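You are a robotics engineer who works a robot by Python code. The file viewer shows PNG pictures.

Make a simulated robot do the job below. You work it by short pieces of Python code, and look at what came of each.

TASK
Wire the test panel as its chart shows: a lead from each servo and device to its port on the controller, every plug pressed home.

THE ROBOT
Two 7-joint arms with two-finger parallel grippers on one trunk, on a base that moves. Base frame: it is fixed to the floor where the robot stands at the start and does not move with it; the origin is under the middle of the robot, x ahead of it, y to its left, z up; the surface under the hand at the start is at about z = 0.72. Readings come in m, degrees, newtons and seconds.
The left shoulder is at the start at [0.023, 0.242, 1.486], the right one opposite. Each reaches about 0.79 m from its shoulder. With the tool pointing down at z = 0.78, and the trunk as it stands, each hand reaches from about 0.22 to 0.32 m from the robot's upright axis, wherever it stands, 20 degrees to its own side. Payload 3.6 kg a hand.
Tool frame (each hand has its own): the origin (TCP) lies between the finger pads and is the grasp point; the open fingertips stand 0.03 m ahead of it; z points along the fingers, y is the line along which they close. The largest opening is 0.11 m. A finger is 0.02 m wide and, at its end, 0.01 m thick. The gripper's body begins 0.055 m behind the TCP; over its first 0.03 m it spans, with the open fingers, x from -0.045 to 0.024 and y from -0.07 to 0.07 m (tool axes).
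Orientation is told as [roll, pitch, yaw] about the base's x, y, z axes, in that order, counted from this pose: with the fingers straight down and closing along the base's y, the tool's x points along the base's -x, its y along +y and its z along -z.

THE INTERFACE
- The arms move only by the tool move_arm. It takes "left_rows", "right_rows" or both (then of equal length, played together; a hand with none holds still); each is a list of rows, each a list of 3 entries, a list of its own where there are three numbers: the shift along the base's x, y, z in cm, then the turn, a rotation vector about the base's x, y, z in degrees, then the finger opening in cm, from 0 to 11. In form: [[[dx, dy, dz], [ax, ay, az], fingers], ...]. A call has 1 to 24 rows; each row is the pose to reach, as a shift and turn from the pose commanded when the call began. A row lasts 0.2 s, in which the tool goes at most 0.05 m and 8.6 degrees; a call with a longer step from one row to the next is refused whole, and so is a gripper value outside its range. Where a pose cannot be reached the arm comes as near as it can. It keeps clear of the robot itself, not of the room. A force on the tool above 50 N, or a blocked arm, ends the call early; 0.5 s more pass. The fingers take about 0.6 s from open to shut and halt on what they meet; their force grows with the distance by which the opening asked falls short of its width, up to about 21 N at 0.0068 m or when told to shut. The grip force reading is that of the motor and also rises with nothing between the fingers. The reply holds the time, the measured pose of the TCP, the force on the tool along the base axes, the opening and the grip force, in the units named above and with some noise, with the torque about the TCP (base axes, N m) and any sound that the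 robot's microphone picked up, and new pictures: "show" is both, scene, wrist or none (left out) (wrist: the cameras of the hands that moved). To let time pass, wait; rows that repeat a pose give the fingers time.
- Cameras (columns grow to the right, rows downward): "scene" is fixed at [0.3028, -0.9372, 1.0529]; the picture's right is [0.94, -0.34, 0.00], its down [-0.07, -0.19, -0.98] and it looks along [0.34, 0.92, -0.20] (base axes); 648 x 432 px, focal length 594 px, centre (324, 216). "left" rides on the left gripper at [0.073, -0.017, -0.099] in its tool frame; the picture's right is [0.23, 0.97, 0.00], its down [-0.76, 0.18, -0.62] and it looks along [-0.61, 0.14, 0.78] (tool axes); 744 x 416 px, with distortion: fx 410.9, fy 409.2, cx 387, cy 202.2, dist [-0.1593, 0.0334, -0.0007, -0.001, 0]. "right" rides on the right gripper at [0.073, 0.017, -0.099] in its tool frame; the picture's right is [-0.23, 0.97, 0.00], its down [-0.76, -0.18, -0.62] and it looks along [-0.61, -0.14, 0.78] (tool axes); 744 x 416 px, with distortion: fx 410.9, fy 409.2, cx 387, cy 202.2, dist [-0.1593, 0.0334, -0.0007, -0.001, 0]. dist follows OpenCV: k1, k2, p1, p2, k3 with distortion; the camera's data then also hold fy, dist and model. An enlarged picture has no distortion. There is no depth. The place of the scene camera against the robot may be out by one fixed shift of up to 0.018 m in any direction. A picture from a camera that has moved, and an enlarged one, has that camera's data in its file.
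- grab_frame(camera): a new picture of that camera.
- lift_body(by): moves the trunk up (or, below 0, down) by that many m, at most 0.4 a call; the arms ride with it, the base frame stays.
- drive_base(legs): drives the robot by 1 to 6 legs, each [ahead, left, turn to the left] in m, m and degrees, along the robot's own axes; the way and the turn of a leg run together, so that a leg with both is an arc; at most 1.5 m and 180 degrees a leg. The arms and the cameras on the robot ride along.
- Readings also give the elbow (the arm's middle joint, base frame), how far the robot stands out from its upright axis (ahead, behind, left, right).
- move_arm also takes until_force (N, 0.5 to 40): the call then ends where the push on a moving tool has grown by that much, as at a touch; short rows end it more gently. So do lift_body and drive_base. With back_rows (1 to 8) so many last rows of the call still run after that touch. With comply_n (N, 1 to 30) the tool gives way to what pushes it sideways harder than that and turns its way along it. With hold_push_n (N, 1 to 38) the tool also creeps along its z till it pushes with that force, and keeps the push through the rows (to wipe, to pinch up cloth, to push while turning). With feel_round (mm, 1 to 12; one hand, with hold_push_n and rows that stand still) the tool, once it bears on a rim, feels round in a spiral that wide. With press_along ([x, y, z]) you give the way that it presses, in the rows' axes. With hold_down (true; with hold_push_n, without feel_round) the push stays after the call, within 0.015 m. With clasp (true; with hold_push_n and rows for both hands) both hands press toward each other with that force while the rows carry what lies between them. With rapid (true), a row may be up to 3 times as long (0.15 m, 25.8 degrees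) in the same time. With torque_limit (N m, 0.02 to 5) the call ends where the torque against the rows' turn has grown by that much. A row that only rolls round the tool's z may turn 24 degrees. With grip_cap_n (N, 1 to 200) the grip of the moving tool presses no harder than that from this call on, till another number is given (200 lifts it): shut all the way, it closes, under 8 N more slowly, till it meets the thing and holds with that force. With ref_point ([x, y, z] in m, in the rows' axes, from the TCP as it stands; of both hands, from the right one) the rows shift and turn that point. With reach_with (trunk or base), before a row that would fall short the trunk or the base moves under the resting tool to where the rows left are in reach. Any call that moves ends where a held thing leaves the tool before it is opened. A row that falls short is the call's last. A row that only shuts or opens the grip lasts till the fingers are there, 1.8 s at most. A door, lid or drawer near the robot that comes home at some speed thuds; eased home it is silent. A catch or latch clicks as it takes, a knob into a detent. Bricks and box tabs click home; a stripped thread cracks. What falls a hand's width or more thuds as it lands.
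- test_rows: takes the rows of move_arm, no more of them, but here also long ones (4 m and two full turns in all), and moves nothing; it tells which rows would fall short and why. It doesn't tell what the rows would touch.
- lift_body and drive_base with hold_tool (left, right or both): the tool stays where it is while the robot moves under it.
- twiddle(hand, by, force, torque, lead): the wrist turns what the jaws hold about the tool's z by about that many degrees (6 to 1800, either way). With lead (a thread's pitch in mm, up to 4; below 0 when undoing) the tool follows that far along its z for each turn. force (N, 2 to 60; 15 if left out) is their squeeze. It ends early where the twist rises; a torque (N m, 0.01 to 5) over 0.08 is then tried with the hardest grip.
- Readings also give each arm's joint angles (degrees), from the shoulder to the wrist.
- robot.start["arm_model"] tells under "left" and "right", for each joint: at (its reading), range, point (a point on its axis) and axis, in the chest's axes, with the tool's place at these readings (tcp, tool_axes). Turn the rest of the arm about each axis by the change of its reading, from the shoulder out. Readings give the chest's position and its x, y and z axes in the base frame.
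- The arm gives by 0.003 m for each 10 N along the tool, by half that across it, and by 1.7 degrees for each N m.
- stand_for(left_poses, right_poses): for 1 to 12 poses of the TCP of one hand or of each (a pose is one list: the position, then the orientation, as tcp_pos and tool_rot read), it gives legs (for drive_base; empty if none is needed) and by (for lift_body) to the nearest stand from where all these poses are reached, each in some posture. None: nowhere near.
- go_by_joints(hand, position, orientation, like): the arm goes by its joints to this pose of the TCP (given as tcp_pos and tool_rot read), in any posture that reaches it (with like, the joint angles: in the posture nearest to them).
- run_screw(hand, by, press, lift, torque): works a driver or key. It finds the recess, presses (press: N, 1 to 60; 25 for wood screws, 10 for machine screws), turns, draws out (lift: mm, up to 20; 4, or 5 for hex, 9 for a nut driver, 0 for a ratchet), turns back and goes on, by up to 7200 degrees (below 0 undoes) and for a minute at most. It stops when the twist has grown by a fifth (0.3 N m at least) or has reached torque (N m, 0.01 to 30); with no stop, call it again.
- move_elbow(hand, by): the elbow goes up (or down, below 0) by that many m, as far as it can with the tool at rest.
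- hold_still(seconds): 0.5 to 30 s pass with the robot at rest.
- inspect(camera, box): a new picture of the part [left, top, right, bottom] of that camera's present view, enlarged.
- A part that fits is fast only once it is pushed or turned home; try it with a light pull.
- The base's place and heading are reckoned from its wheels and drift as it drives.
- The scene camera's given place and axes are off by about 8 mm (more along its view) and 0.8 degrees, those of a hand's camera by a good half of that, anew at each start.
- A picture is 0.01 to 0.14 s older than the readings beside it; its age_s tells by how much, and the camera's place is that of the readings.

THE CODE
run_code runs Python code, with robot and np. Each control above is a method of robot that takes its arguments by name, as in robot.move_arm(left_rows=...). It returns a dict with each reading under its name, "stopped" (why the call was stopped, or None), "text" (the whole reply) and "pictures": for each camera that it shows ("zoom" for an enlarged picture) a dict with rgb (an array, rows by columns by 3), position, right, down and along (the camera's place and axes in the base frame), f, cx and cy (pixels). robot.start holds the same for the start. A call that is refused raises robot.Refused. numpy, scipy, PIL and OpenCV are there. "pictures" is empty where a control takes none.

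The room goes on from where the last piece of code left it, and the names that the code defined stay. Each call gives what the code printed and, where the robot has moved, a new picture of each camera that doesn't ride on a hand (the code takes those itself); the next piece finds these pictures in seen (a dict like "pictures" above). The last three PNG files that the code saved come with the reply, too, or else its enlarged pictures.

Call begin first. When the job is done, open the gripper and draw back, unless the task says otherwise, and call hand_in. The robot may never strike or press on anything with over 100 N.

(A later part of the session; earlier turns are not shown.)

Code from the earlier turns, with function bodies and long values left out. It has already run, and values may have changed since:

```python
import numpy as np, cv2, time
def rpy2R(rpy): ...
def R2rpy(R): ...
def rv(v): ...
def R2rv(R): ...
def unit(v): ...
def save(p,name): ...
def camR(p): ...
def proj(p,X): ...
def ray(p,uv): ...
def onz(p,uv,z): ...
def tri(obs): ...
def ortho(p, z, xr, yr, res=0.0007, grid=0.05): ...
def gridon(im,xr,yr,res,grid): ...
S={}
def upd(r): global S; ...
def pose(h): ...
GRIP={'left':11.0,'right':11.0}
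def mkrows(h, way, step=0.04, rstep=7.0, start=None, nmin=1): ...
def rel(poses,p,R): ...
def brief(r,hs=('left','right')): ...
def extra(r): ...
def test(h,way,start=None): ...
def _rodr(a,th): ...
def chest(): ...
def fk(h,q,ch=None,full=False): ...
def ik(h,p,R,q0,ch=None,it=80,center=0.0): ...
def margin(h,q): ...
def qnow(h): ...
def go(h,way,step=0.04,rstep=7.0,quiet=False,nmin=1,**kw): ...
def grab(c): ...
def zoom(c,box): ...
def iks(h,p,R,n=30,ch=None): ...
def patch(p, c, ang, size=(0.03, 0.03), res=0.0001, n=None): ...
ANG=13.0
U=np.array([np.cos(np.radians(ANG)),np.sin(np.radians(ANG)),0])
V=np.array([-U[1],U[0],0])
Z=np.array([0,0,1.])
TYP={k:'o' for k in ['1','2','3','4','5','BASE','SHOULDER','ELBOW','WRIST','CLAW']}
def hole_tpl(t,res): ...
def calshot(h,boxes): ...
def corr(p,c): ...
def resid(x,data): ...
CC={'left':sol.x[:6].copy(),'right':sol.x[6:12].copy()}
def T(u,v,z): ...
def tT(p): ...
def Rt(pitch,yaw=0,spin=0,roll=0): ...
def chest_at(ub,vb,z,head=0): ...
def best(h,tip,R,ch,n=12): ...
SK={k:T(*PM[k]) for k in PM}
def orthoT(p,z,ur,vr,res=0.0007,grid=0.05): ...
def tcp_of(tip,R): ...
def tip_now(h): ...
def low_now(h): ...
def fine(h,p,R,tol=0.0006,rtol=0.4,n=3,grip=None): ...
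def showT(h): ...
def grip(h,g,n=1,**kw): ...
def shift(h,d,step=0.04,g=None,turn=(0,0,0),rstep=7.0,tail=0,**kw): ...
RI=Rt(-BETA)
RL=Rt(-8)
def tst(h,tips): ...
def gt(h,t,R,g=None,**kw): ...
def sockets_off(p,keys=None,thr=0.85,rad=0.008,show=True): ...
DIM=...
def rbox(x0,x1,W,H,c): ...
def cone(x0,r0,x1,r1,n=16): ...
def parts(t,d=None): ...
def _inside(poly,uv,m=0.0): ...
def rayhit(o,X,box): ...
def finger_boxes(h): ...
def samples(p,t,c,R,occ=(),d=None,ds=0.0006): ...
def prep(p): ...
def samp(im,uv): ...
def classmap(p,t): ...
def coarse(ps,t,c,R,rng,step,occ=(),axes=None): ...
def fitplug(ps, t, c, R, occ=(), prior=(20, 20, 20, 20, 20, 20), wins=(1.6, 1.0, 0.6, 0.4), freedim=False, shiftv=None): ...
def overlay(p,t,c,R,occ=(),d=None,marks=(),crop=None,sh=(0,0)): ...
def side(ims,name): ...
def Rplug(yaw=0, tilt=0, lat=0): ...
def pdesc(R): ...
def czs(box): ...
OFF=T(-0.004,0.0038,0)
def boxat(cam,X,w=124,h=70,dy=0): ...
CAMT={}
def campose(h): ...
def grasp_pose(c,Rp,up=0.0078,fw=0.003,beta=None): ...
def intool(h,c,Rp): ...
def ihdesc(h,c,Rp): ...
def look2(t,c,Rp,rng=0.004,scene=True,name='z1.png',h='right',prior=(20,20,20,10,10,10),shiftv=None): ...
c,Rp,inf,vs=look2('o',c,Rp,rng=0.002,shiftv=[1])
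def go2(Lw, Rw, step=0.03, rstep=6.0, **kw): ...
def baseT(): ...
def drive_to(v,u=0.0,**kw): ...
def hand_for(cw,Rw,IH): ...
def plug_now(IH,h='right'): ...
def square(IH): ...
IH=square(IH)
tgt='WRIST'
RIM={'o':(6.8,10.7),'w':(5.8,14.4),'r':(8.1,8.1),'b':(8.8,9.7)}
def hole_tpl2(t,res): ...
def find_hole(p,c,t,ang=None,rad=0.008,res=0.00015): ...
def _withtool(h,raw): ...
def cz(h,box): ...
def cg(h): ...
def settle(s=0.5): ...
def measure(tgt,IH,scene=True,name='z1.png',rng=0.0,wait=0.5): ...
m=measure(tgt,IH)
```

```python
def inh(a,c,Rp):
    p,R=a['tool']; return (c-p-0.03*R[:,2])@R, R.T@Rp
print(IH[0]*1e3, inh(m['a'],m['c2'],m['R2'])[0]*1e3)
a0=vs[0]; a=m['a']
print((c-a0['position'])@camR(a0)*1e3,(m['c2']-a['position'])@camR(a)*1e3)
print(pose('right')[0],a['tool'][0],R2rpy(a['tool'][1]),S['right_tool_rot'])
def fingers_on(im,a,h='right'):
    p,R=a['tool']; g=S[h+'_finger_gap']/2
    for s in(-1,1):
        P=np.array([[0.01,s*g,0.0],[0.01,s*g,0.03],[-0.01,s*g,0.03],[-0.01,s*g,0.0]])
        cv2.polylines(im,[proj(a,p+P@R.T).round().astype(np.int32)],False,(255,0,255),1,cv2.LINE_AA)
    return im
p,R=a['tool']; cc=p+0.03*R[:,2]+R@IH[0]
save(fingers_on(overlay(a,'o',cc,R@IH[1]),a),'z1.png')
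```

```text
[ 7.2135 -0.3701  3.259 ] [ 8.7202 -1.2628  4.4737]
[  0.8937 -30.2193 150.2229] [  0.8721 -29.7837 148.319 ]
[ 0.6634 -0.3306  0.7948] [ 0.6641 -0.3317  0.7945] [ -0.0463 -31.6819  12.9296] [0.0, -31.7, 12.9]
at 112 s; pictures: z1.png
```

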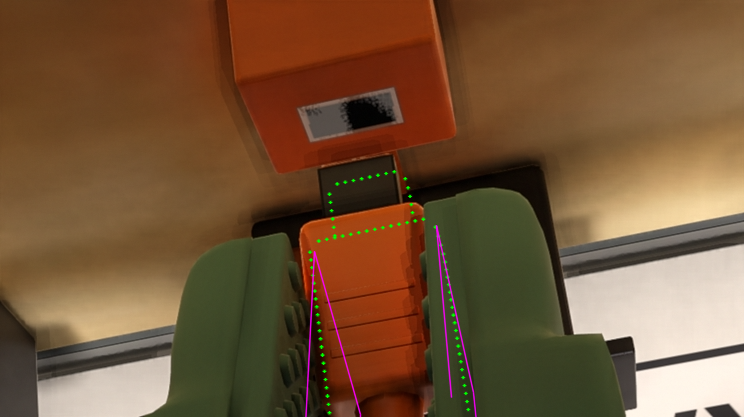

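```python
def nomM(sg):
    al=unit([-0.6061,0.1415*sg,0.7827]); ri=unit([0.2274*sg,0.9738,0]); ri=unit(ri-al*(ri@al)); return np.c_[ri,np.cross(al,ri),al]
CAMT['right']=(np.array([0.073,0.0177,-0.099]),nomM(-1),CAMT['right'][2])
CAMT['left']=(np.array([0.073,-0.017,-0.099]),nomM(1),CAMT['left'][2])
TOOLB={'left':np.zeros(3),'right':np.zeros(3)}   # picture pose minus reading
def _withtool(h,raw):
    t,M,k=CAMT[h]; Rt_=camR(raw)@M.T; p=raw['position']-Rt_@t
    q=corr(raw,CC[h]); q['tool']=(p,Rt_); TOOLB[h]=p-pose(h)[0]; return q
def finger_boxes(h,a=None):
    p,R=(pose(h)[0]+TOOLB[h],pose(h)[1]) if a is None else a['tool']; g=S[h+'_finger_gap']/2
    return [(p,R,np.array([-0.0108,g+0.0003,-0.055]),np.array([0.0108,g+0.013,0.0308])),(p,R,np.array([-0.0108,-g-0.013,-0.055]),np.array([0.0108,-g-0.0003,0.0308])),(p,R,np.array([-0.045,-0.07,-0.13]),np.array([0.024,0.07,-0.055]))]
a=cz('right',boxat('right',m['c2']+0.004*Z,200,112)); print(TOOLB)
IH=square(inh(a,m['c2'],m['R2'])); print(IH)
def ihd(IH):
    d=-IH[0]@IH[1]; M=IH[1]
    return 'fingertip (up,w,fw) %s lean %.1f side %.1f twist %.1f'%(np.round([-d[0]*1e3,d[1]*1e3,d[2]*1e3],1),np.degrees(np.arctan2(M[0,0],M[2,0])),np.degrees(np.arcsin(M[1,0])),np.degrees(np.arcsin(M[1,2])))
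print(ihd(IH))
save(fingers_on(overlay(a,'o',m['c2'],m['R2'],finger_boxes('right',a)),a),'z1.png')
```

```text
{'left': array([0., 0., 0.]), 'right': array([-0.0011, -0.003 , -0.0021])}
(array([0.006 , 0.0002, 0.004 ]), array([[ 0.5228,  0.    , -0.8525],
       [ 0.    ,  1.    ,  0.    ],
       [ 0.8525,  0.    ,  0.5228]]))
fingertip (up,w,fw) [ 6.6 -0.2  3. ] lean 31.5 side 0.0 twist 0.0
at 112 s; pictures: z1.png
```

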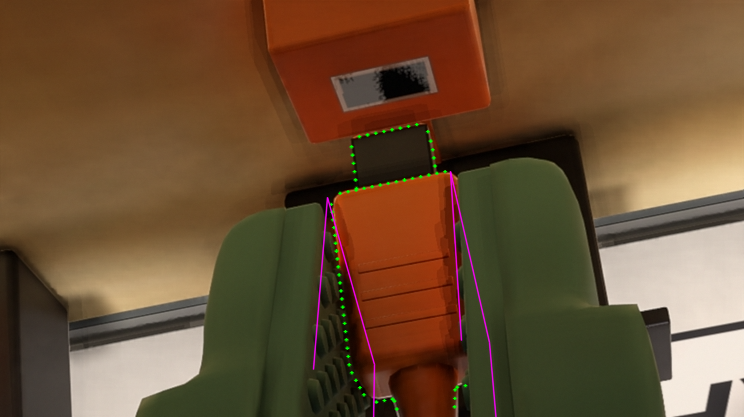

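```python
shift('right',T(0.0011,0,-0.004)); 
m=measure(tgt,IH,name=None); z0=pose('right')[0][2]; h0=m['e2'][2]
def depth(): return (z0-pose('right')[0][2]-h0)*1e3
log=[]
for i in range(12):
    r=shift('right',[0,0,-0.001],tail=1,until_force=12)
    print('depth %.1f'%depth(),r['right_ft_force'],r['stopped'] or '', [l for l in r['text'].split('\n') if 'sound' in l or 'click' in l])
    if r['stopped'] or r['right_ft_force'][2]>6: break
a=cz('right',boxat('right',SK[tgt]+OFF,200,112)); b=czs(boxat('scene',SK[tgt]+OFF+0.005*Z,108,72)); side([a['rgb'][:,170:570],b['rgb'][:,120:520]],'z1.png')
```

```text
hand: hole off [-3.9  4.1  0. ] sc 0.89 plug-model [ 0.   0.1 -0. ] inl 0.94 n 63 TIP-HOLE [-0.2  0.2  4.9]
both: scene hole (array([0.1, 0.1, 0. ]), 0.92) tilt_u 0.7 tilt_v -0.4 yaw -0.2 inl 0.86 n 97 TIP-HOLE [0.3 0.1 4.5]
depth -2.3 [0.4, 0.6, 1.0]  []
depth -2.5 [-0.2, -0.2, -0.4]  []
depth -1.6 [-0.6, 0.3, -0.2]  []
depth -1.4 [-2.1, -0.4, 0.8]  []
depth 0.5 [-0.5, -0.1, 1.3]  []
depth 0.6 [-1.2, 0.6, 0.7]  []
depth 0.8 [-0.1, -1.2, 2.3]  []
depth 1.1 [-1.8, -0.6, 3.3]  []
depth 2.6 [-1.5, -0.3, 4.1]  []
depth 3.1 [-1.4, -2.1, 4.7]  []
depth 5.5 [-1.4, -0.7, 4.2]  []
depth 7.1 [-1.1, -0.1, 5.4]  []
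at 121 s; pictures: scene, z1.png
```

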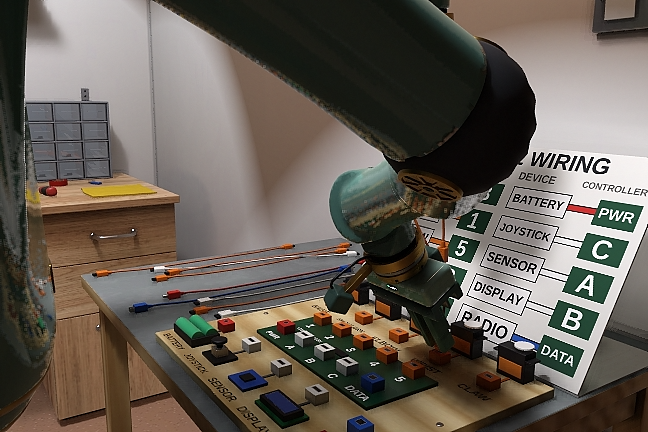

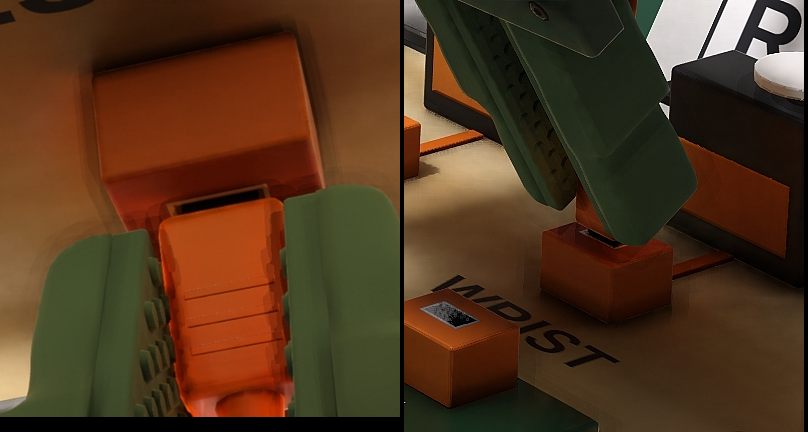

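```python
for i in range(10):
    r=shift('right',[0,0,-0.001],tail=2,until_force=15)
    print('depth %.1f'%depth(),r['right_ft_force'],r['stopped'] or ''); extra(r) if ('sound' in r['text'] or 'click' in r['text']) else None
    if r['stopped'] or r['right_ft_force'][2]>14: break
print(r['text'])
a=cz('right',boxat('right',SK[tgt]+OFF,200,112)); b=czs(boxat('scene',SK[tgt]+OFF+0.005*Z,108,72)); side([a['rgb'][:,170:570],b['rgb'][:,120:520]],'z1.png')
```

```text
depth 8.4 [-0.8, -0.8, 3.7] 
depth 7.6 [-1.4, 0.3, 5.1] 
depth 7.7 [-2.6, -3.7, 9.4] 
depth 7.7 [-1.4, -1.6, 9.4] 
depth 7.8 [-2.4, -2.2, 12.8] 
depth 7.9 [-2.1, -3.4, 14.3] 
time: 125.6
left_tcp_pos: [0.6753, -0.2833, 1.0174]
left_tool_rot: [0.0, -8.1, 13.0]
left_ft_force: [0.7, 0.4, 0.8]
left_mean force: [0.13, 0.44, -0.11]
left_wrist_torque: [0.03, -0.04, -0.01]
left_finger_gap: 0.0023
left_grasp_force: 20.3
left_joint angles: [103.5, 5.6, -97.7, 62.2, 121.5, -98.2, 87.1]
left_elbow: [0.4212, -0.1113, 1.2172]
right_tcp_pos: [0.6644, -0.3301, 0.7784]
right_tool_rot: [0.0, -32.3, 13.0]
right_ft_force: [-2.1, -3.4, 14.3]
right_mean force: [-2.98, -2.28, 14.85]
right_wrist_torque: [0.05, -0.12, -0.03]
right_finger_gap: 0.0123
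right_grasp_force: 21.7
right_joint angles: [69.2, 8.9, -95.7, 70.8, 52.3, -73.7, 100.7]
right_elbow: [0.4918, -0.6137, 1.0392]
right joints allow a turn about the tool's z of: [120.0, -290.0]
trunk travel left (down, up): [-0.309, 0.454]
robot x, y, heading: [0.0977, -0.4331, 12.4]
stands out: [0.63, 0.284, 0.313, 0.329]
chest position: [0.1494, -0.4221, 1.1958]
chest axes: [[0.9667, 0.2149, -0.139], [-0.217, 0.9762, 0.0001], [0.1357, 0.03, 0.9903]]
at 126 s; pictures: scene, z1.png
```

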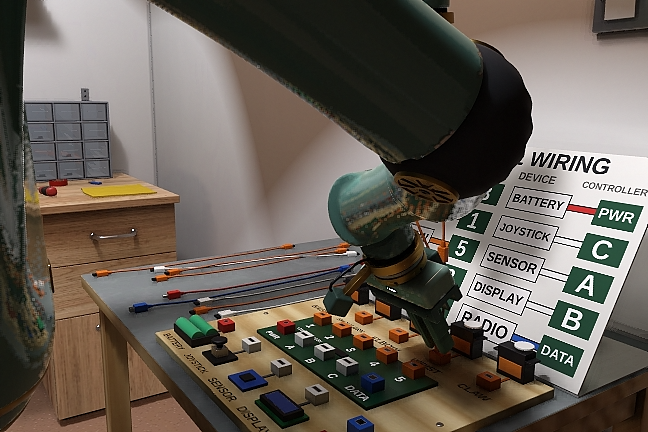

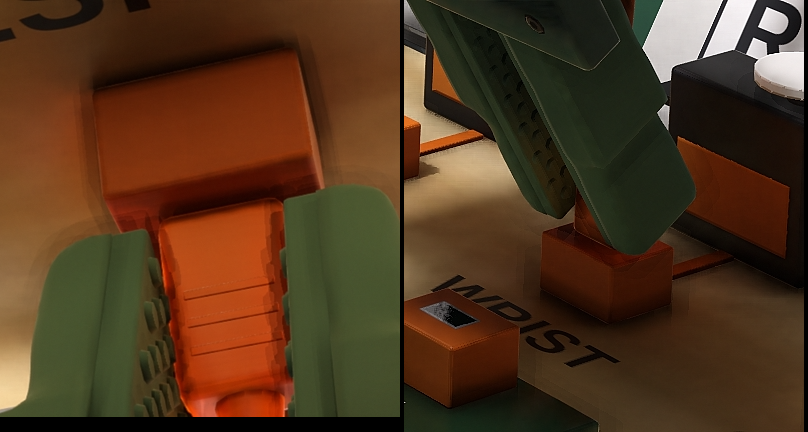

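```python
r=shift('right',[0,0,0.0035],tail=3); print(r['right_mean force'],depth())
grip('right',2.0)
p,R=pose('right'); shift('right',-0.035*R[:,2]-0.005*U,step=0.012); settle()
def seat(tgt,scene=True,name='z1.png',off=None):
    t=TYP[tgt]; c=SK[tgt]+(OFF if off is None else off)
    vs=[cz('right',boxat('right',c+0.006*Z,160,90))]
    if scene: vs.append(czs(boxat('scene',c+0.008*Z,108,72)))
    ims=[]
    for v in vs:
        u=proj(v,c); x0=int(np.clip(u[0]-200,0,v['rgb'].shape[1]-400)); ims.append(v['rgb'][:,x0:x0+400])
    side(ims,name); return vs
OFF=m['so']
vs=seat(tgt)
c,Rp,inf=fitplug([vs[1]],'o',SK[tgt]+OFF,Rplug(),prior=(3,0.3,0.3,1,1,1)); print(tT(c-SK[tgt]-OFF)*1e3,pdesc(Rp),inf['inl'])
```

```text
[-3.34, -0.9, 8.12] 7.653049451585292
[ 0.0481 -0.0442  0.0072] tilt_u -2.0 tilt_v -0.0 yaw -0.3 0.9797979797979798
at 130 s; pictures: scene, z1.png
```

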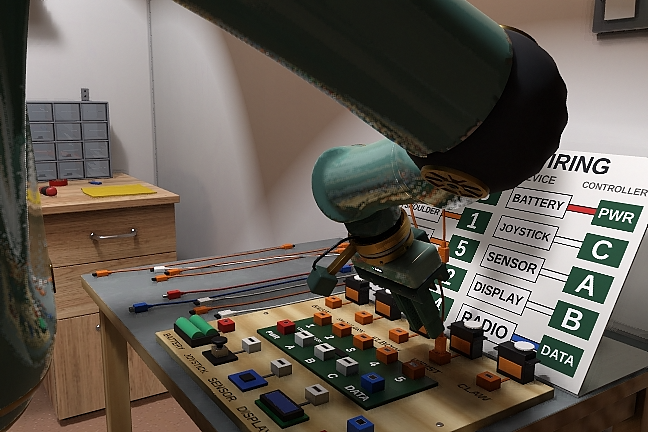

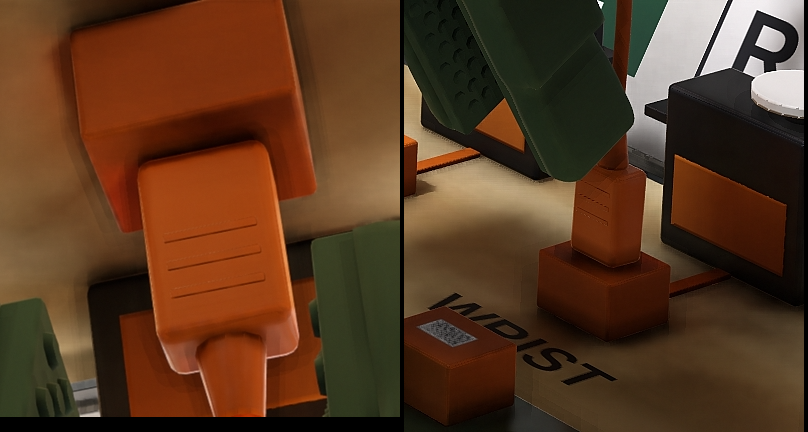

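```python
gt('right',(0.52,-0.47,0.83),RI,3.0,step=0.02); gt('right',(0.44,-0.42,0.86),RI,3.0)
RL2=Rt(-8,0,180)
gt('left',(0.588,-0.47,0.975),RL,step=0.015)
way=[((0.588,-0.47,0.975),Rt(-8,0,-s)) for s in (45,90,135,180)]+[((0.565,-0.41,0.96),RL2)]
if tst('left',way):
    go('left',[(tcp_of(T(*t),R),R) for t,R in way[:4]],rstep=8,quiet=True); gt('left',*way[4],step=0.012)
showT('left'); settle(5)
save(cg('right'),'r.png'); save(zoom('scene',[300,160,600,400]),'z1.png')
```

```text
left left hand would fall short: row 5 (row 5: joint 3, 7 at its end (1 is at the shoulder); short by 0.013 m and 70.0 degrees; another posture of the arm reaches the last pose; with reach_with the robot looks for a place from which the rows are in reach)
left tipT [ 0.5875 -0.4717  0.9759] rpyT [ 0. -8. -0.] F [0.0, 0.0, -0.2] gap 0.0023 q [102, -1, -98, 58, 121, -98, 90] elb [ 0.38 -0.24  1.21]
at 139 s; pictures: scene, r.png, z1.png
```

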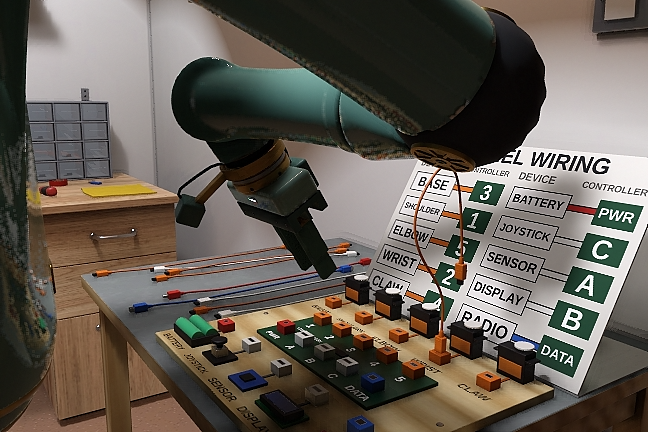

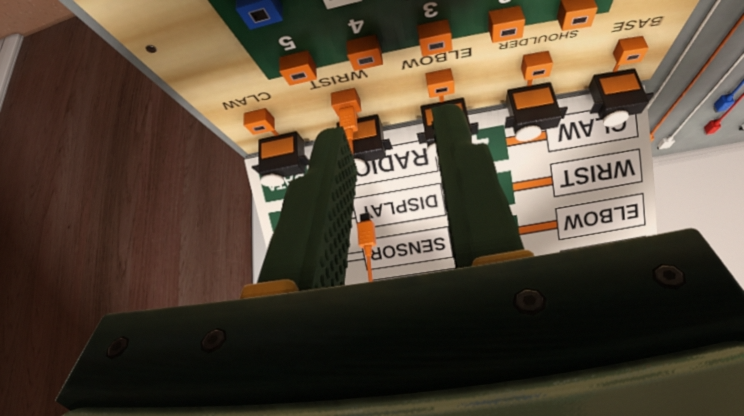

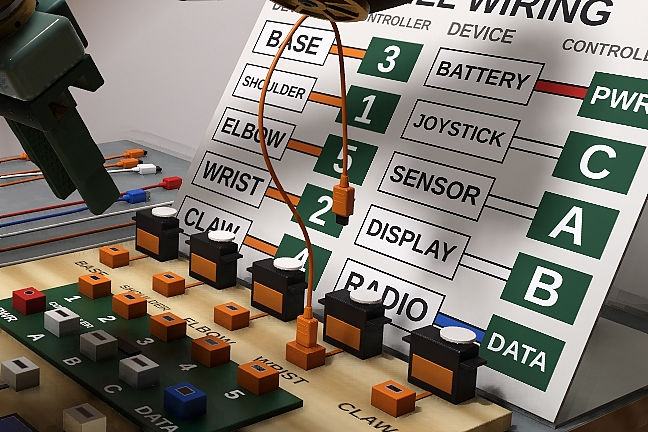

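```python
gt('left',(0.588,-0.47,0.975),Rt(-8,0,-90),rstep=7); gt('left',(0.588,-0.47,0.975),RL2,rstep=7); showT('left')
gt('left',(0.565,-0.41,0.96),RL2,step=0.01); showT('left'); settle(5)
save(cg('right'),'r.png'); save(zoom('scene',[300,160,600,400]),'z1.png')
```

```text
left tipT [ 0.5887 -0.4689  0.9767] rpyT [  0.1   7.5 179.8] F [0.2, -0.6, -0.1] gap 0.0023 q [90, -1, -75, 58, 107, -116, -85] elb [ 0.38 -0.24  1.16]
left tipT [ 0.5652 -0.4094  0.96  ] rpyT [  0.    8.1 179.8] F [0.2, -0.2, 0.4] gap 0.0023 q [88, 13, -78, 78, 110, -115, -79] elb [ 0.38 -0.16  1.14]
at 152 s; pictures: scene, r.png, z1.png
```

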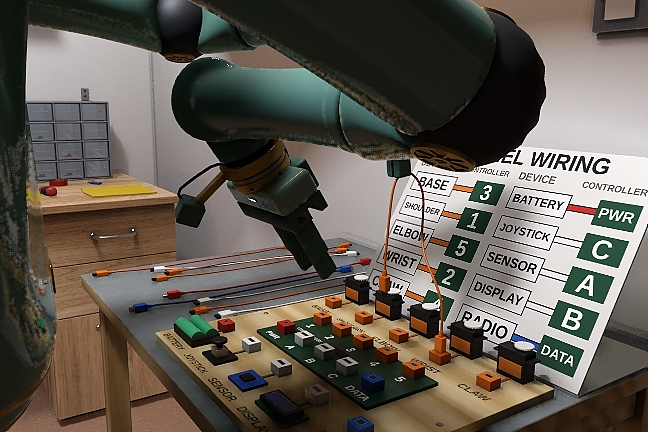

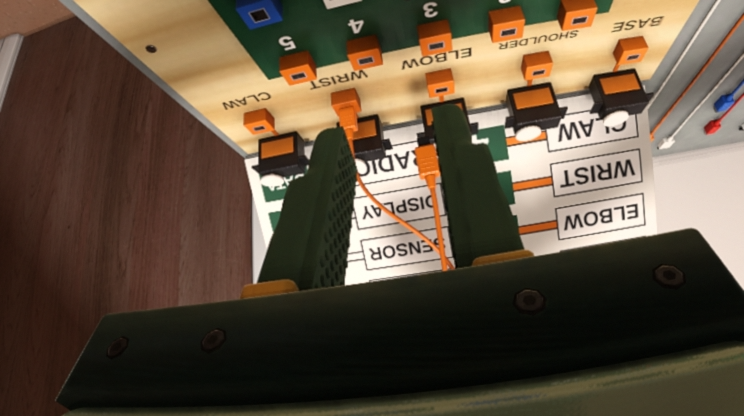

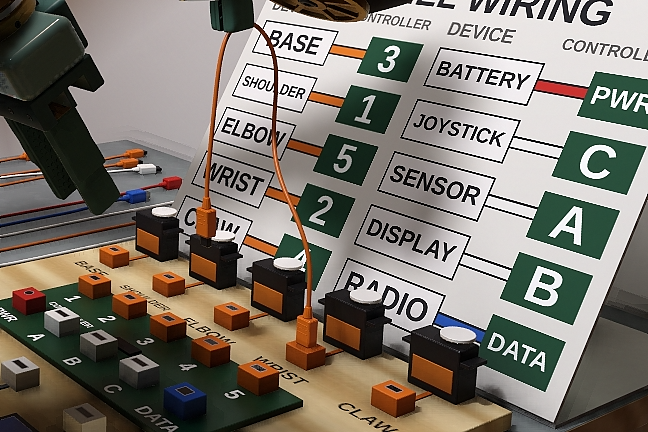

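```python
def rpose(h): p,R=pose(h); return p+TOOLB[h],R
def plug_now(IH,h='right'):
    p,R=rpose(h); return p+0.03*R[:,2]+R@IH[0], R@IH[1]
def hand_for(cw,Rw,IH):
    R=Rw@IH[1].T; return cw-R@IH[0]-0.03*R[:,2]-TOOLB['right'], R
def look2(t,c,Rp,rng=0.004,scene=True,name='z1.png',h='right',prior=(20,20,20,10,10,10),shiftv=None,w=190):
    vs=[cz(h,boxat(h,c+0.006*Z,w,w*0.56))]; occ=finger_boxes(h,vs[0])
    if scene: ws=108 if rng<0.008 else 140; vs.append(czs(boxat('scene',c+0.004*Z,ws,ws/1.5)))
    sc=0
    if rng: c,sc=coarse(vs,t,c,Rp,(rng,)*3,0.001 if rng<=0.016 else 0.0015,occ)
    c,Rp,inf=fitplug(vs,t,c,Rp,occ,prior=prior,shiftv=shiftv if scene else None)
    inf['IH']=inh(vs[0],c,Rp)
    print('plug',tT(c),pdesc(Rp),'sc %.1f inl %.2f n %d'%(sc,inf['inl'],inf['n']),'|',ihd(inf['IH']),np.round(inf['sh'][-1],1))
    if name: side([overlay(v,t,c,Rp,occ,crop=400,sh=inf['sh'][i]) for i,v in enumerate(vs)],name)
    return c,Rp,inf,vs
gt('right',(0.485,-0.405,0.845),RI,3.2); settle()
c,Rp,inf,vs=look2('o',T(0.53,-0.405,0.82),Rplug(),rng=0.02,w=250)
```

```text
plug [ 0.5404 -0.4145  0.8157] tilt_u 0.5 tilt_v -1.0 yaw -2.0 sc 3.1 inl 0.87 n 275 | fingertip (up,w,fw) [ 29.2   5.3 -57.4] lean 31.1 side -1.0 twist -1.8 [-0. -0.]
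at 154 s; pictures: scene, z1.png
```

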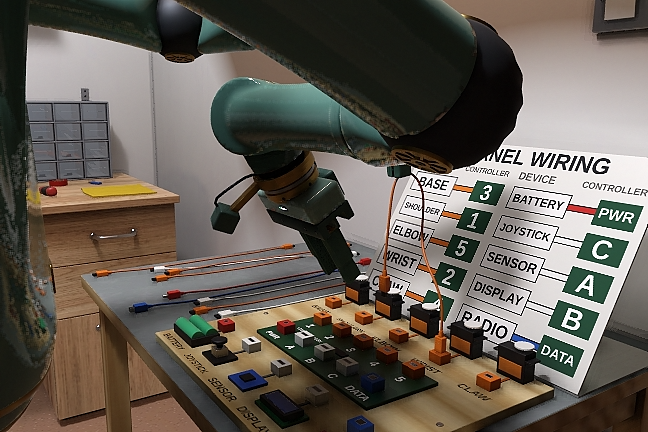

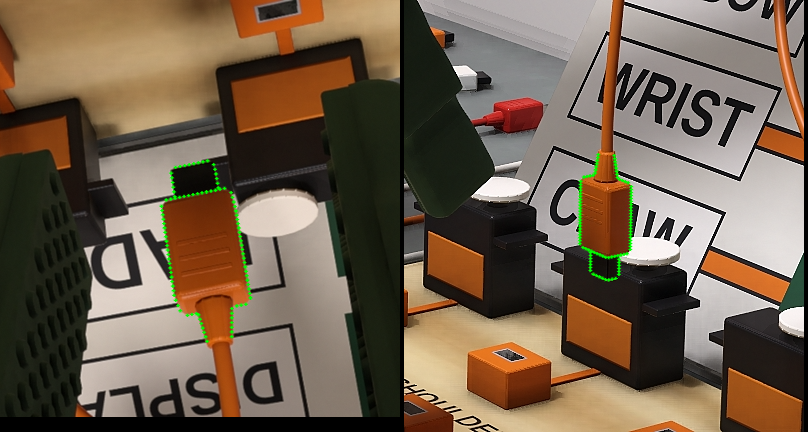

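```python
def take(t,c,Rp,scene=True,g0=None,up=0.0082,fw=0.003):
    W=DIM[t][1]/10; g0=W+1.8 if g0 is None else g0
    tip,Rg=grasp_pose(c,Rp,up,fw); B=TOOLB['right'].copy()
    r=go('right',[(tcp_of(tip-0.028*Rp[:,2],Rg)-B,Rg,g0),(tcp_of(tip,Rg)-B,Rg,g0)],step=0.012,quiet=True)
    if r['stopped'] or 'out of reach' in r['text']: extra(r); return None
    settle()
    c,Rp,inf,vs=look2(t,c,Rp,rng=0.003,scene=scene,name=None,prior=(4,4,4,5,3,3))
    p,R=vs[0]['tool']; tip,Rg=grasp_pose(c,Rp,up,fw); d=tip-(p+0.03*R[:,2])
    if np.linalg.norm(d)>0.009 or inf['inl']<0.5:
        print('doubtful fit, not shut',d); side([overlay(v,t,c,Rp,crop=400) for v in vs],'z1.png'); return None
    if np.linalg.norm(d)>0.0007: shift('right',d)
    grip('right',W+0.45); grip('right',0); settle()
    c,Rp,inf,vs=look2(t,c,Rp,rng=0.002,scene=scene,prior=(3,3,3,3,2,2))
    print('gap',S['right_finger_gap'],'grip',S['right_grasp_force'])
    return square(inf['IH'])
IH=take('o',c,Rp); showT('right')
```

```text
plug [ 0.5411 -0.4136  0.8152] tilt_u 0.6 tilt_v -1.2 yaw -1.4 sc 3.1 inl 0.88 n 197 | fingertip (up,w,fw) [ 8.4 -0.2  1.1] lean 32.0 side -0.3 twist 0.5 [ 0. -0.]
plug [ 0.5409 -0.4144  0.8167] tilt_u 1.8 tilt_v -1.5 yaw -2.5 sc 2.7 inl 0.73 n 131 | fingertip (up,w,fw) [ 7.4 -0.2  3.7] lean 30.7 side -0.6 twist -0.1 [-0.  0.]
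gap 0.0123 grip 21.1
right tipT [ 0.5468 -0.4132  0.8239] rpyT [ -1.  -32.5  -1.9] F [-0.1, -1.1, 0.6] gap 0.0123 q [73, 4, -92, 82, 62, -96, 116] elb [ 0.35 -0.68  1.06]
at 158 s; pictures: scene, z1.png
```

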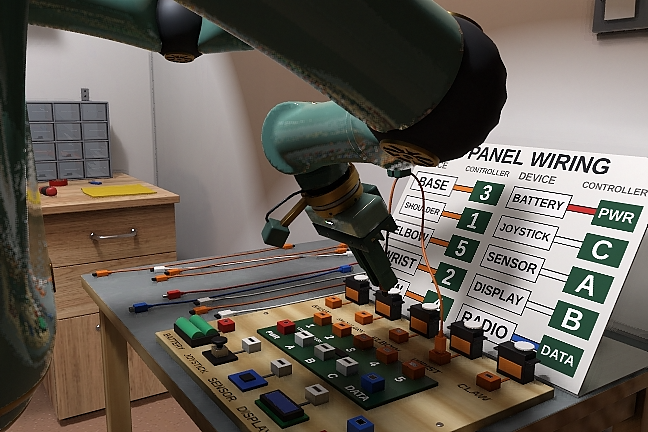

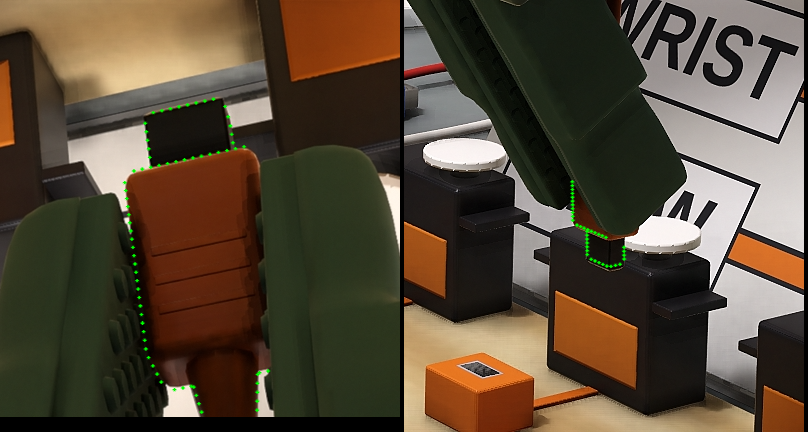

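```python
def measure(tgt,IH,scene=True,name='z1.png',rng=0.0,wait=0.5):
    if wait: settle(wait)
    t=TYP[tgt]; c,Rp=plug_now(IH)
    a=cz('right',boxat('right',c+0.004*Rp[:,0],200,112)); occ=finger_boxes('right',a)
    p,R=a['tool']; c=p+0.03*R[:,2]+R@IH[0]; Rp=R@IH[1]
    h=find_hole(a,SK[tgt]+OFF,t,rad=0.009)
    if h is not None and h[1]<0.7: print('weak hole',h[1])
    if rng: c_,_=coarse([a],t,c,Rp,(rng,rng,rng),0.001,occ)
    else: c_=c
    c1,R1,inf=fitplug([a],t,c_,Rp,occ,prior=(0.7,0.7,0.7,0.7,1,0.7),wins=(1.0,0.6,0.4))
    Lt=DIM[t][3]*1e-3
    out=dict(a=a,h=h,c1=c1,R1=R1,n1=inf['n']*inf['inl']); ims=[overlay(a,t,c1,R1,occ,crop=400,marks=[] if h is None else [h[0]])]
    so=(h[0]-SK[tgt]) if h is not None else OFF; out['so']=so
    out['e1']=tT(c1+Lt*R1[:,0]-SK[tgt]-so)
    print('hand: hole off',np.round(tT(so)*1e3,1),'sc %.2f'%(h[1] if h else 0),'plug-model',np.round(tT(c1-c)*1e3,1),'inl %.2f n %d'%(inf['inl'],inf['n']),'TIP-HOLE',np.round(out['e1']*1e3,1))
    if scene:
        b=corr(zoom('scene',boxat('scene',c-0.004*Z,108,72)),CC['scene']); b['position']=b['position']+so
        hs=find_hole(b,SK[tgt]+so,t,rad=0.004)
        c2,R2,inf2=fitplug([a,b],t,c1,R1,occ,prior=(3,3,3,1,2,1),wins=(2.0,1.3,0.8,0.5,0.4))
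        out.update(b=b,c2=c2,R2=R2,e2=tT(c2+Lt*R2[:,0]-SK[tgt]-so),n2=inf2['n']*inf2['inl'])
        print('both: scene hole',None if hs is None else (np.round(tT(hs[0]-SK[tgt]-so)*1e3,1),round(hs[1],2)),pdesc(R2),'inl %.2f n %d'%(inf2['inl'],inf2['n']),'TIP-HOLE',np.round(out['e2']*1e3,1))
        ims=[overlay(a,t,c2,R2,occ,crop=400,marks=[SK[tgt]+so]),overlay(b,t,c2,R2,occ,crop=400,marks=[SK[tgt]+so])]
    if name: side(ims,name)
    return out
tgt='2'
r=go2((tcp_of(T(0.57,-0.375,0.93),RL2),RL2),hand_for(SK[tgt]+OFF+0.045*Z,Rplug(),IH),step=0.015)
r=go2((tcp_of(T(0.573,-0.375,0.875),RL2),RL2),hand_for(SK[tgt]+OFF+0.015*Z,Rplug(),IH),step=0.012); showT('left'); showT('right')
m=measure(tgt,IH)
```

```text
left tipT [ 0.5725 -0.374   0.8752] rpyT [  0.2   8.2 179.9] F [0.6, 0.2, 0.2] gap 0.0023 q [78, 17, -78, 76, 96, -105, -89] elb [ 0.37 -0.14  1.09]
right tipT [ 0.5298 -0.3475  0.7734] rpyT [  0.2 -30.8   0. ] F [0.7, -0.2, -0.5] gap 0.0123 q [68, -9, -95, 65, 56, -86, 111] elb [ 0.33 -0.61  1.04]
hand: hole off [-2.4  4.9  0. ] sc 0.99 plug-model [ 0.1 -0.1 -0. ] inl 0.83 n 71 TIP-HOLE [-1.3 -1.1  8.1]
both: scene hole (array([-0.1, -0.4,  0. ]), 0.98) tilt_u -0.5 tilt_v -0.2 yaw -0.0 inl 0.85 n 91 TIP-HOLE [-0.  -1.3  7.1]
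at 162 s; pictures: scene, z1.png
```

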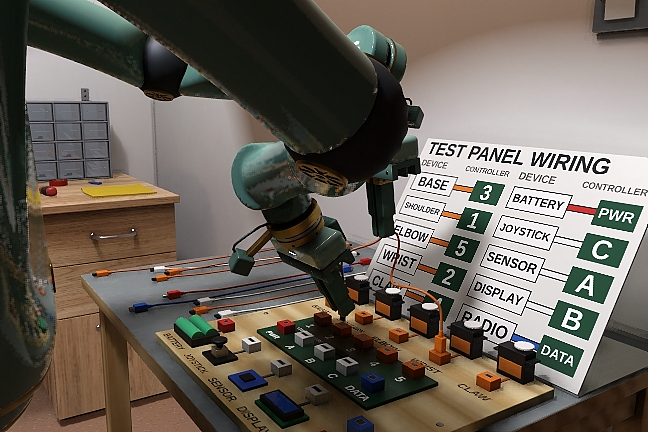

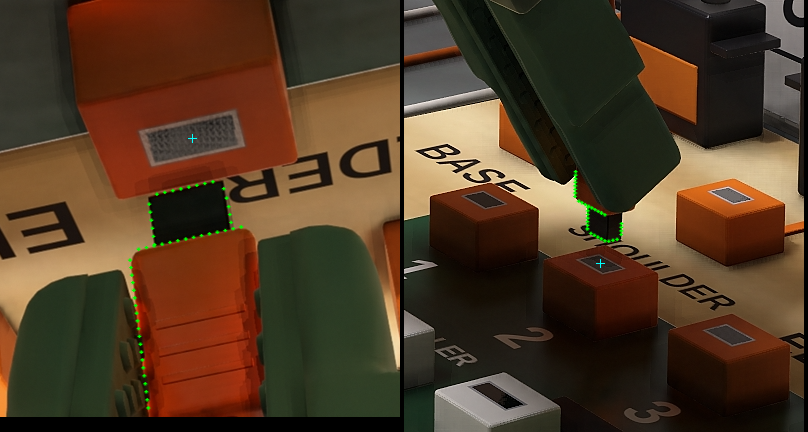

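```python
def align(tgt,IH,m,scene=True,hgt=0.0045,n=3,tol=0.00045):
    global OFF
    key='e2' if scene else 'e1'
    for i in range(n):
        e=m[key]
        if i>0 and np.hypot(e[0],e[1])<tol: break
        if np.hypot(e[0],e[1])>0.008: print('too far off',e); return None,IH
        if scene: IH=square(inh(m['a'],m['c2'],m['R2']))
        OFF=m['so']
        shift('right',T(-e[0],-e[1],hgt-e[2]))
        m=measure(tgt,IH,scene=scene,name=None)
    return m,IH
def meanF(h='right'):
    settle(0.5); return tT(S[h+'_mean force'] if h+'_mean force' in S else S[h+'_ft_force'])
def gapnow(tgt,IH,m):
    a=cz('right',boxat('right',SK[tgt]+OFF,200,112)); key='e2' if 'e2' in m else 'e1'
    dz=a['tool'][0][2]-m['a']['tool'][0][2]
    return (m[key][2]+dz)*1e3+DIM[TYP[tgt]][3],a
def press(tgt,IH,m,fmax=15):
    key='e2' if 'e2' in m else 'e1'; h0=m[key][2]
    r=shift('right',[0,0,-(h0+0.004)],step=0.001,until_force=9)
    F=meanF(); g,a=gapnow(tgt,IH,m); print('after first push: gap %.1f F'%g,np.round(F,1),r['stopped'] or '')
    if g>DIM[TYP[tgt]][3]-1.6 and F[2]>5:
        print('sits on the rim'); shift('right',[0,0,0.007]); save(a,'z1.png'); return False
    for i in range(6):
        need=max(0.0012,g*1e-3*0.8+(fmax-F[2])*0.00035)
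        r=shift('right',[0,0,-min(need,0.006)],step=0.001,until_force=float(np.clip(fmax+1-F[2],2,20)))
        if 'sound' in r['text'] or 'click' in r['text']: extra(r)
        F=meanF(); g,a=gapnow(tgt,IH,m); print('gap %.1f F'%g,np.round(F,1))
        if F[2]>fmax-2.5: break
    return g,F,a
def release(tgt,back=0.03,scene=True):
    shift('right',[0,0,0.004]); grip('right',DIM[TYP[tgt]][1]/10+0.7)
    p,R=pose('right'); shift('right',-back*R[:,2]-0.005*U,step=0.012); settle()
    vs=seat(tgt,scene)
    if scene:
        c,Rp,inf=fitplug([vs[1]],TYP[tgt],SK[tgt]+OFF,Rplug(),finger_boxes('right'),prior=(3,0.2,0.2,1,1,1),wins=(1.2,0.8,0.5,0.4)); print('seat (scene) mm',np.round(tT(c-SK[tgt]-OFF)*1e3,2),pdesc(Rp),round(inf['inl'],2),inf['n'])
m,IH=align(tgt,IH,m)
res=press(tgt,IH,m)
if res and res[0]<0.6: release(tgt)
```

```text
hand: hole off [-6.7  5.2  0. ] sc 0.81 plug-model [ 0.1 -0.  -0. ] inl 0.80 n 69 TIP-HOLE [ 4.8 -0.4  1.4]
both: scene hole (array([-0.2, -0.4,  0. ]), 0.94) tilt_u -0.1 tilt_v -0.6 yaw -0.1 inl 0.85 n 78 TIP-HOLE [ 5.1 -0.5  1.2]
hand: hole off [-3.5  4.4  0. ] sc 0.80 plug-model [ 0.  -0.  -0.1] inl 0.90 n 50 TIP-HOLE [-3.  -0.1  6.6]
both: scene hole (array([-0.1, -0.4,  0. ]), 0.97) tilt_u -0.5 tilt_v -0.1 yaw 0.1 inl 0.84 n 114 TIP-HOLE [-4.9  0.3  7.9]
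hand: hole off [-2.5  4.4  0. ] sc 0.76 plug-model [ 0.1 -0.  -0. ] inl 0.82 n 71 TIP-HOLE [-2.1  0.2  5.5]
both: scene hole (array([-0.2, -0.4,  0. ]), 0.89) tilt_u -0.0 tilt_v 0.0 yaw 0.2 inl 0.79 n 117 TIP-HOLE [-0.7 -0.   4.4]
after first push: gap 3.8 F [ 2.4 -0.4  3.9] 
gap -1.2 F [ 0.8 -0.4  6.7]
gap -1.3 F [ 1.9 -1.6 11.7]
gap -3.0 F [ 0.6 -3.8 14. ]
seat (scene) mm [-0.08  0.02 -0.36] tilt_u -0.7 tilt_v -0.0 yaw 0.3 0.97 91
at 175 s; pictures: scene, z1.png
```

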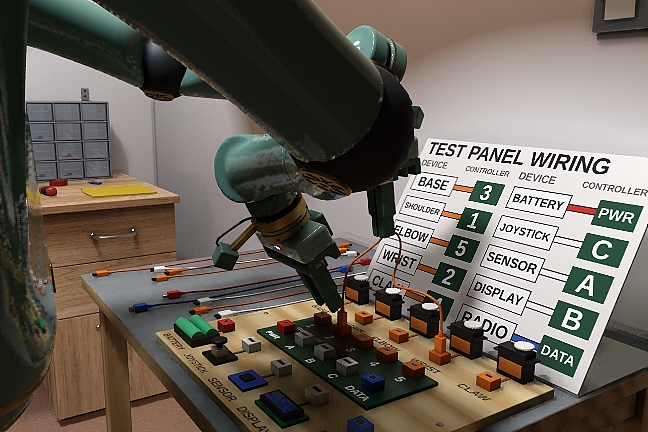

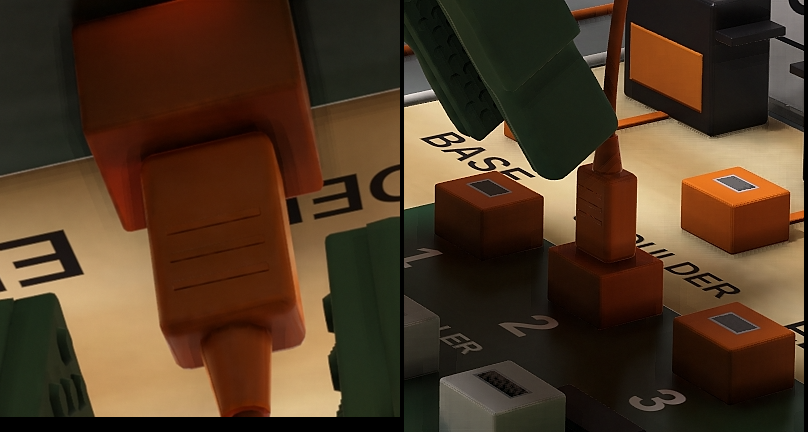

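```python
gt('right',(0.47,-0.36,0.85),RI,3.0,step=0.02); gt('right',(0.42,-0.46,0.92),Rt(-20),3.0)
gt('left',(0.605,-0.365,0.86),RL2,step=0.01); 
gt('left',(0.62,-0.365,0.835),Rt(-12,-25,180),step=0.01,rstep=4); showT('left'); settle(1)
save(cg('right'),'r.png'); save(zoom('scene',[300,190,580,400]),'z1.png')
```

```text
left tipT [ 0.6218 -0.3643  0.8335] rpyT [ -0.3  11.8 155.2] F [-0.3, 0.7, -0.3] gap 0.0023 q [74, 14, -73, 62, 87, -92, -131] elb [ 0.36 -0.16  1.07]
at 182 s; pictures: scene, r.png, z1.png
```

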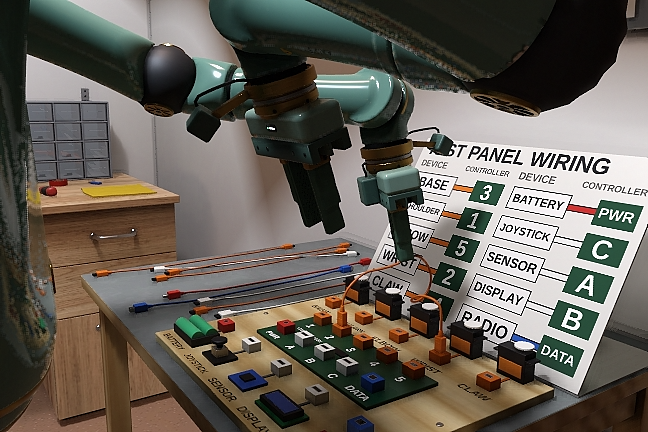

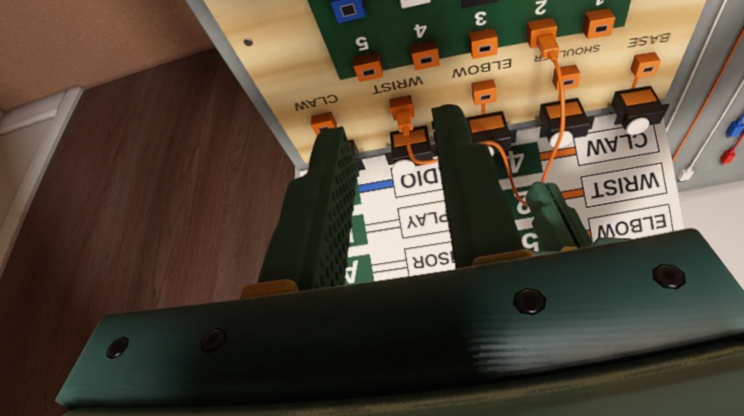

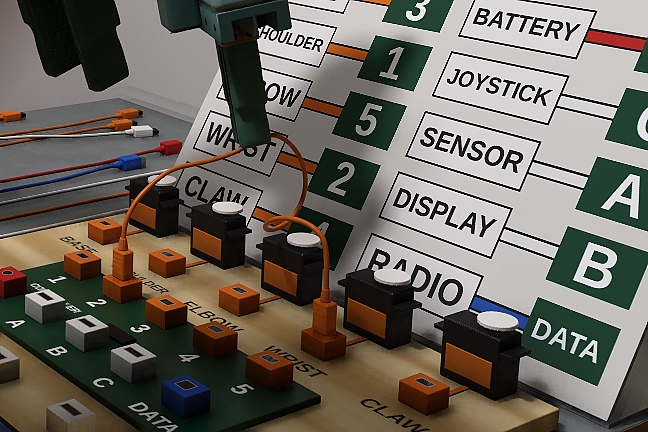

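```python
gt('left',(0.625,-0.385,0.83),Rt(-10,0,180-55),step=0.01,rstep=5); showT('left')
grip('left',2.5); shift('left',[0,0,0.06],step=0.02); settle(1.5)
gt('left',(0.56,-0.3,0.98),Rt(-8,0,150)); gt('left',(0.54,-0.22,1.0),Rt(-8,0,-110)); gt('left',(0.52,-0.15,1.0),Rt(-8,0,0)); showT('left')
gt('right',(0.52,-0.40,0.93),Rt(0),11)
pr=cg('right'); save(pr,'r.png'); save(zoom('scene',[300,190,580,400]),'z1.png')
```

```text
left tipT [ 0.6236 -0.3865  0.8299] rpyT [ -8.    5.8 124.6] F [-1.1, 1.9, 0.2] gap 0.0023 q [76, 6, -75, 54, 87, -94, -160] elb [ 0.37 -0.2   1.08]
left tipT [ 0.5207 -0.1487  0.9989] rpyT [ 0.2 -8.2 -0.1] F [0.5, -0.3, -0.3] gap 0.0251 q [114, 56, -105, 103, 121, -96, 76] elb [0.27 0.04 1.23]
at 196 s; pictures: scene, r.png, z1.png
```

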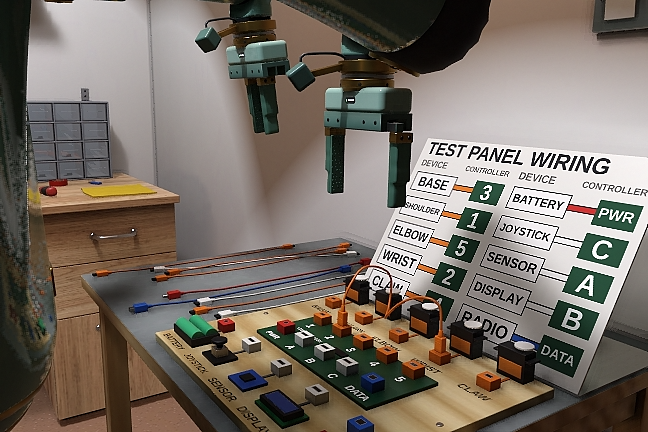

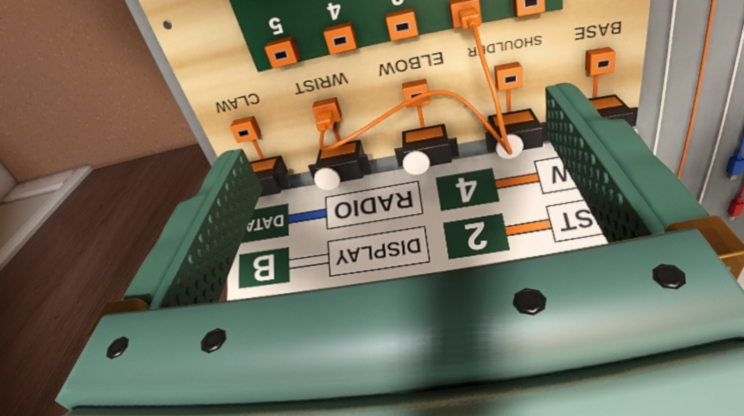

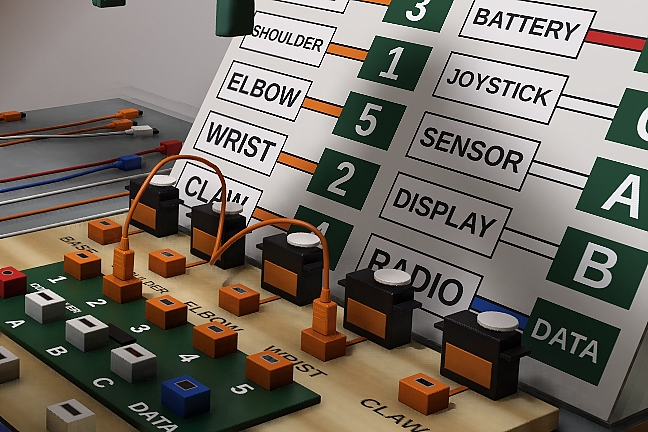

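```python
a=cz('right',[290,10,570,167]); b=czs([330,245,480,345])
save(a,'z1.png'); save(b,'z2.png')
o=sockets_off(a)
```

```text
3 [-0.3  4.7  0. ] 0.99; 4 [-0.7  4.6  0. ] 0.99; SHOULDER [0.5 4.5 0. ] 0.99;
at 196 s; pictures: z1.png, z2.png
```

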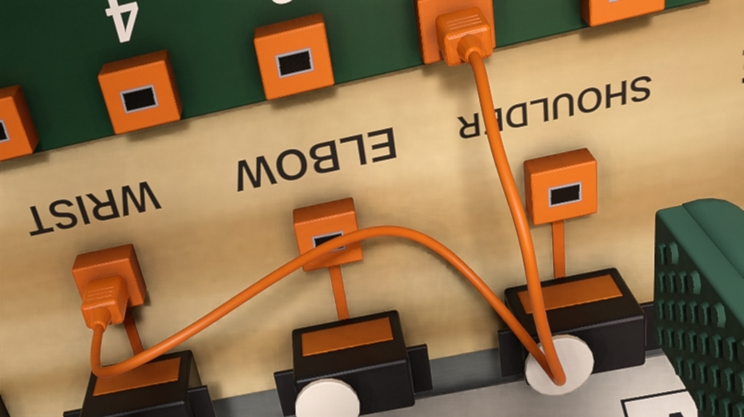

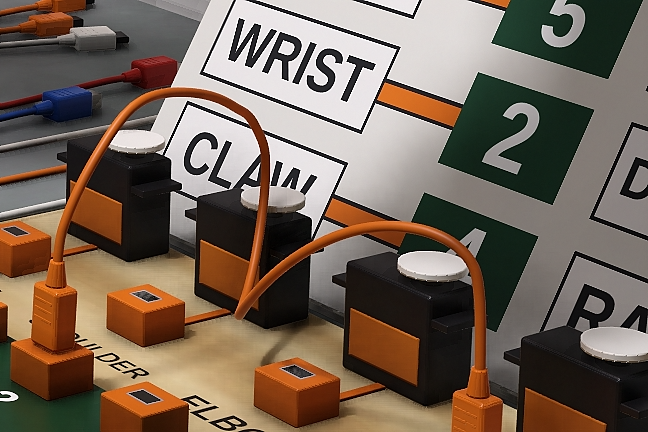

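```python
def dens(pl,step=2):
    pl=np.array(pl,float); s=np.r_[0,np.cumsum(np.linalg.norm(np.diff(pl,axis=0),axis=1))]
    from scipy.interpolate import CubicSpline
    return CubicSpline(s,pl)(np.arange(0,s[-1],step))
def curve3d(a,pa,b,pb,every=12):
    A=dens(pa); B=dens(pb); ra=ray(a,A); rb=ray(b,B); d=b['position']-a['position']
    n=np.cross(ra[:,None],rb[None]); D=np.abs(n@d)/np.linalg.norm(n,axis=-1)
    C=np.full((len(A)+1,len(B)+1),np.inf); C[0,0]=0
    for i in range(len(A)):
        for j in range(len(B)): C[i+1,j+1]=D[i,j]+min(C[i,j],C[i,j+1],C[i+1,j])
    i,j=len(A),len(B); path=[]
    while i>0 and j>0:
        path.append((i-1,j-1)); k=np.argmin([C[i-1,j-1],C[i-1,j],C[i,j-1]]); i,j=[(i-1,j-1),(i-1,j),(i,j-1)][k]
    P=np.array([tri([(a,A[i]),(b,B[j])])[0] for i,j in path[::-1][::every]])
    return P
OFF=T(-0.0003,0.0046,0); b=czs([330,245,480,345])
P=curve3d(a,[(476,60),(495,130),(522,225),(540,320),(559,378),(540,358),(490,295),(430,243),(385,232),(335,244),(250,295),(170,345),(110,371),(96,355),(100,328)],b,[(57,262),(72,200),(110,135),(165,93),(230,103),(263,150),(260,230),(243,310),(270,277),(320,242),(390,225),(450,243),(477,290),(480,368)],every=25)
s=np.r_[0,np.cumsum(np.linalg.norm(np.diff(P,axis=0),axis=1))]
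for si,p in zip(s,P): print('%.3f'%si,tT(p-OFF))
save(np.zeros((8,8,3),np.uint8),'z1.png')
```

```text
0.000 [ 0.5311 -0.3499  0.7775]
0.016 [ 0.5329 -0.3517  0.7937]
0.032 [ 0.5408 -0.351   0.8069]
0.045 [ 0.5508 -0.3494  0.8158]
0.057 [ 0.5607 -0.3486  0.8222]
0.068 [ 0.5712 -0.3486  0.8255]
0.088 [ 0.5905 -0.345   0.8228]
0.117 [ 0.6148 -0.3382  0.8086]
0.132 [ 0.6231 -0.3378  0.7961]
0.147 [ 0.6238 -0.3402  0.7808]
0.164 [ 0.6142 -0.3472  0.769 ]
0.180 [ 0.6038 -0.3548  0.7599]
0.197 [ 0.5921 -0.366   0.7554]
0.216 [ 0.5814 -0.3811  0.7623]
0.238 [ 0.5756 -0.3964  0.776 ]
0.257 [ 0.5743 -0.4103  0.7894]
0.273 [ 0.5756 -0.4231  0.7983]
0.287 [ 0.5769 -0.4355  0.8051]
0.302 [ 0.5812 -0.4496  0.8097]
0.317 [ 0.5874 -0.4627  0.8074]
0.331 [ 0.5891 -0.4723  0.7975]
0.346 [ 0.5882 -0.4771  0.7834]
at 196 s; pictures: z1.png
```

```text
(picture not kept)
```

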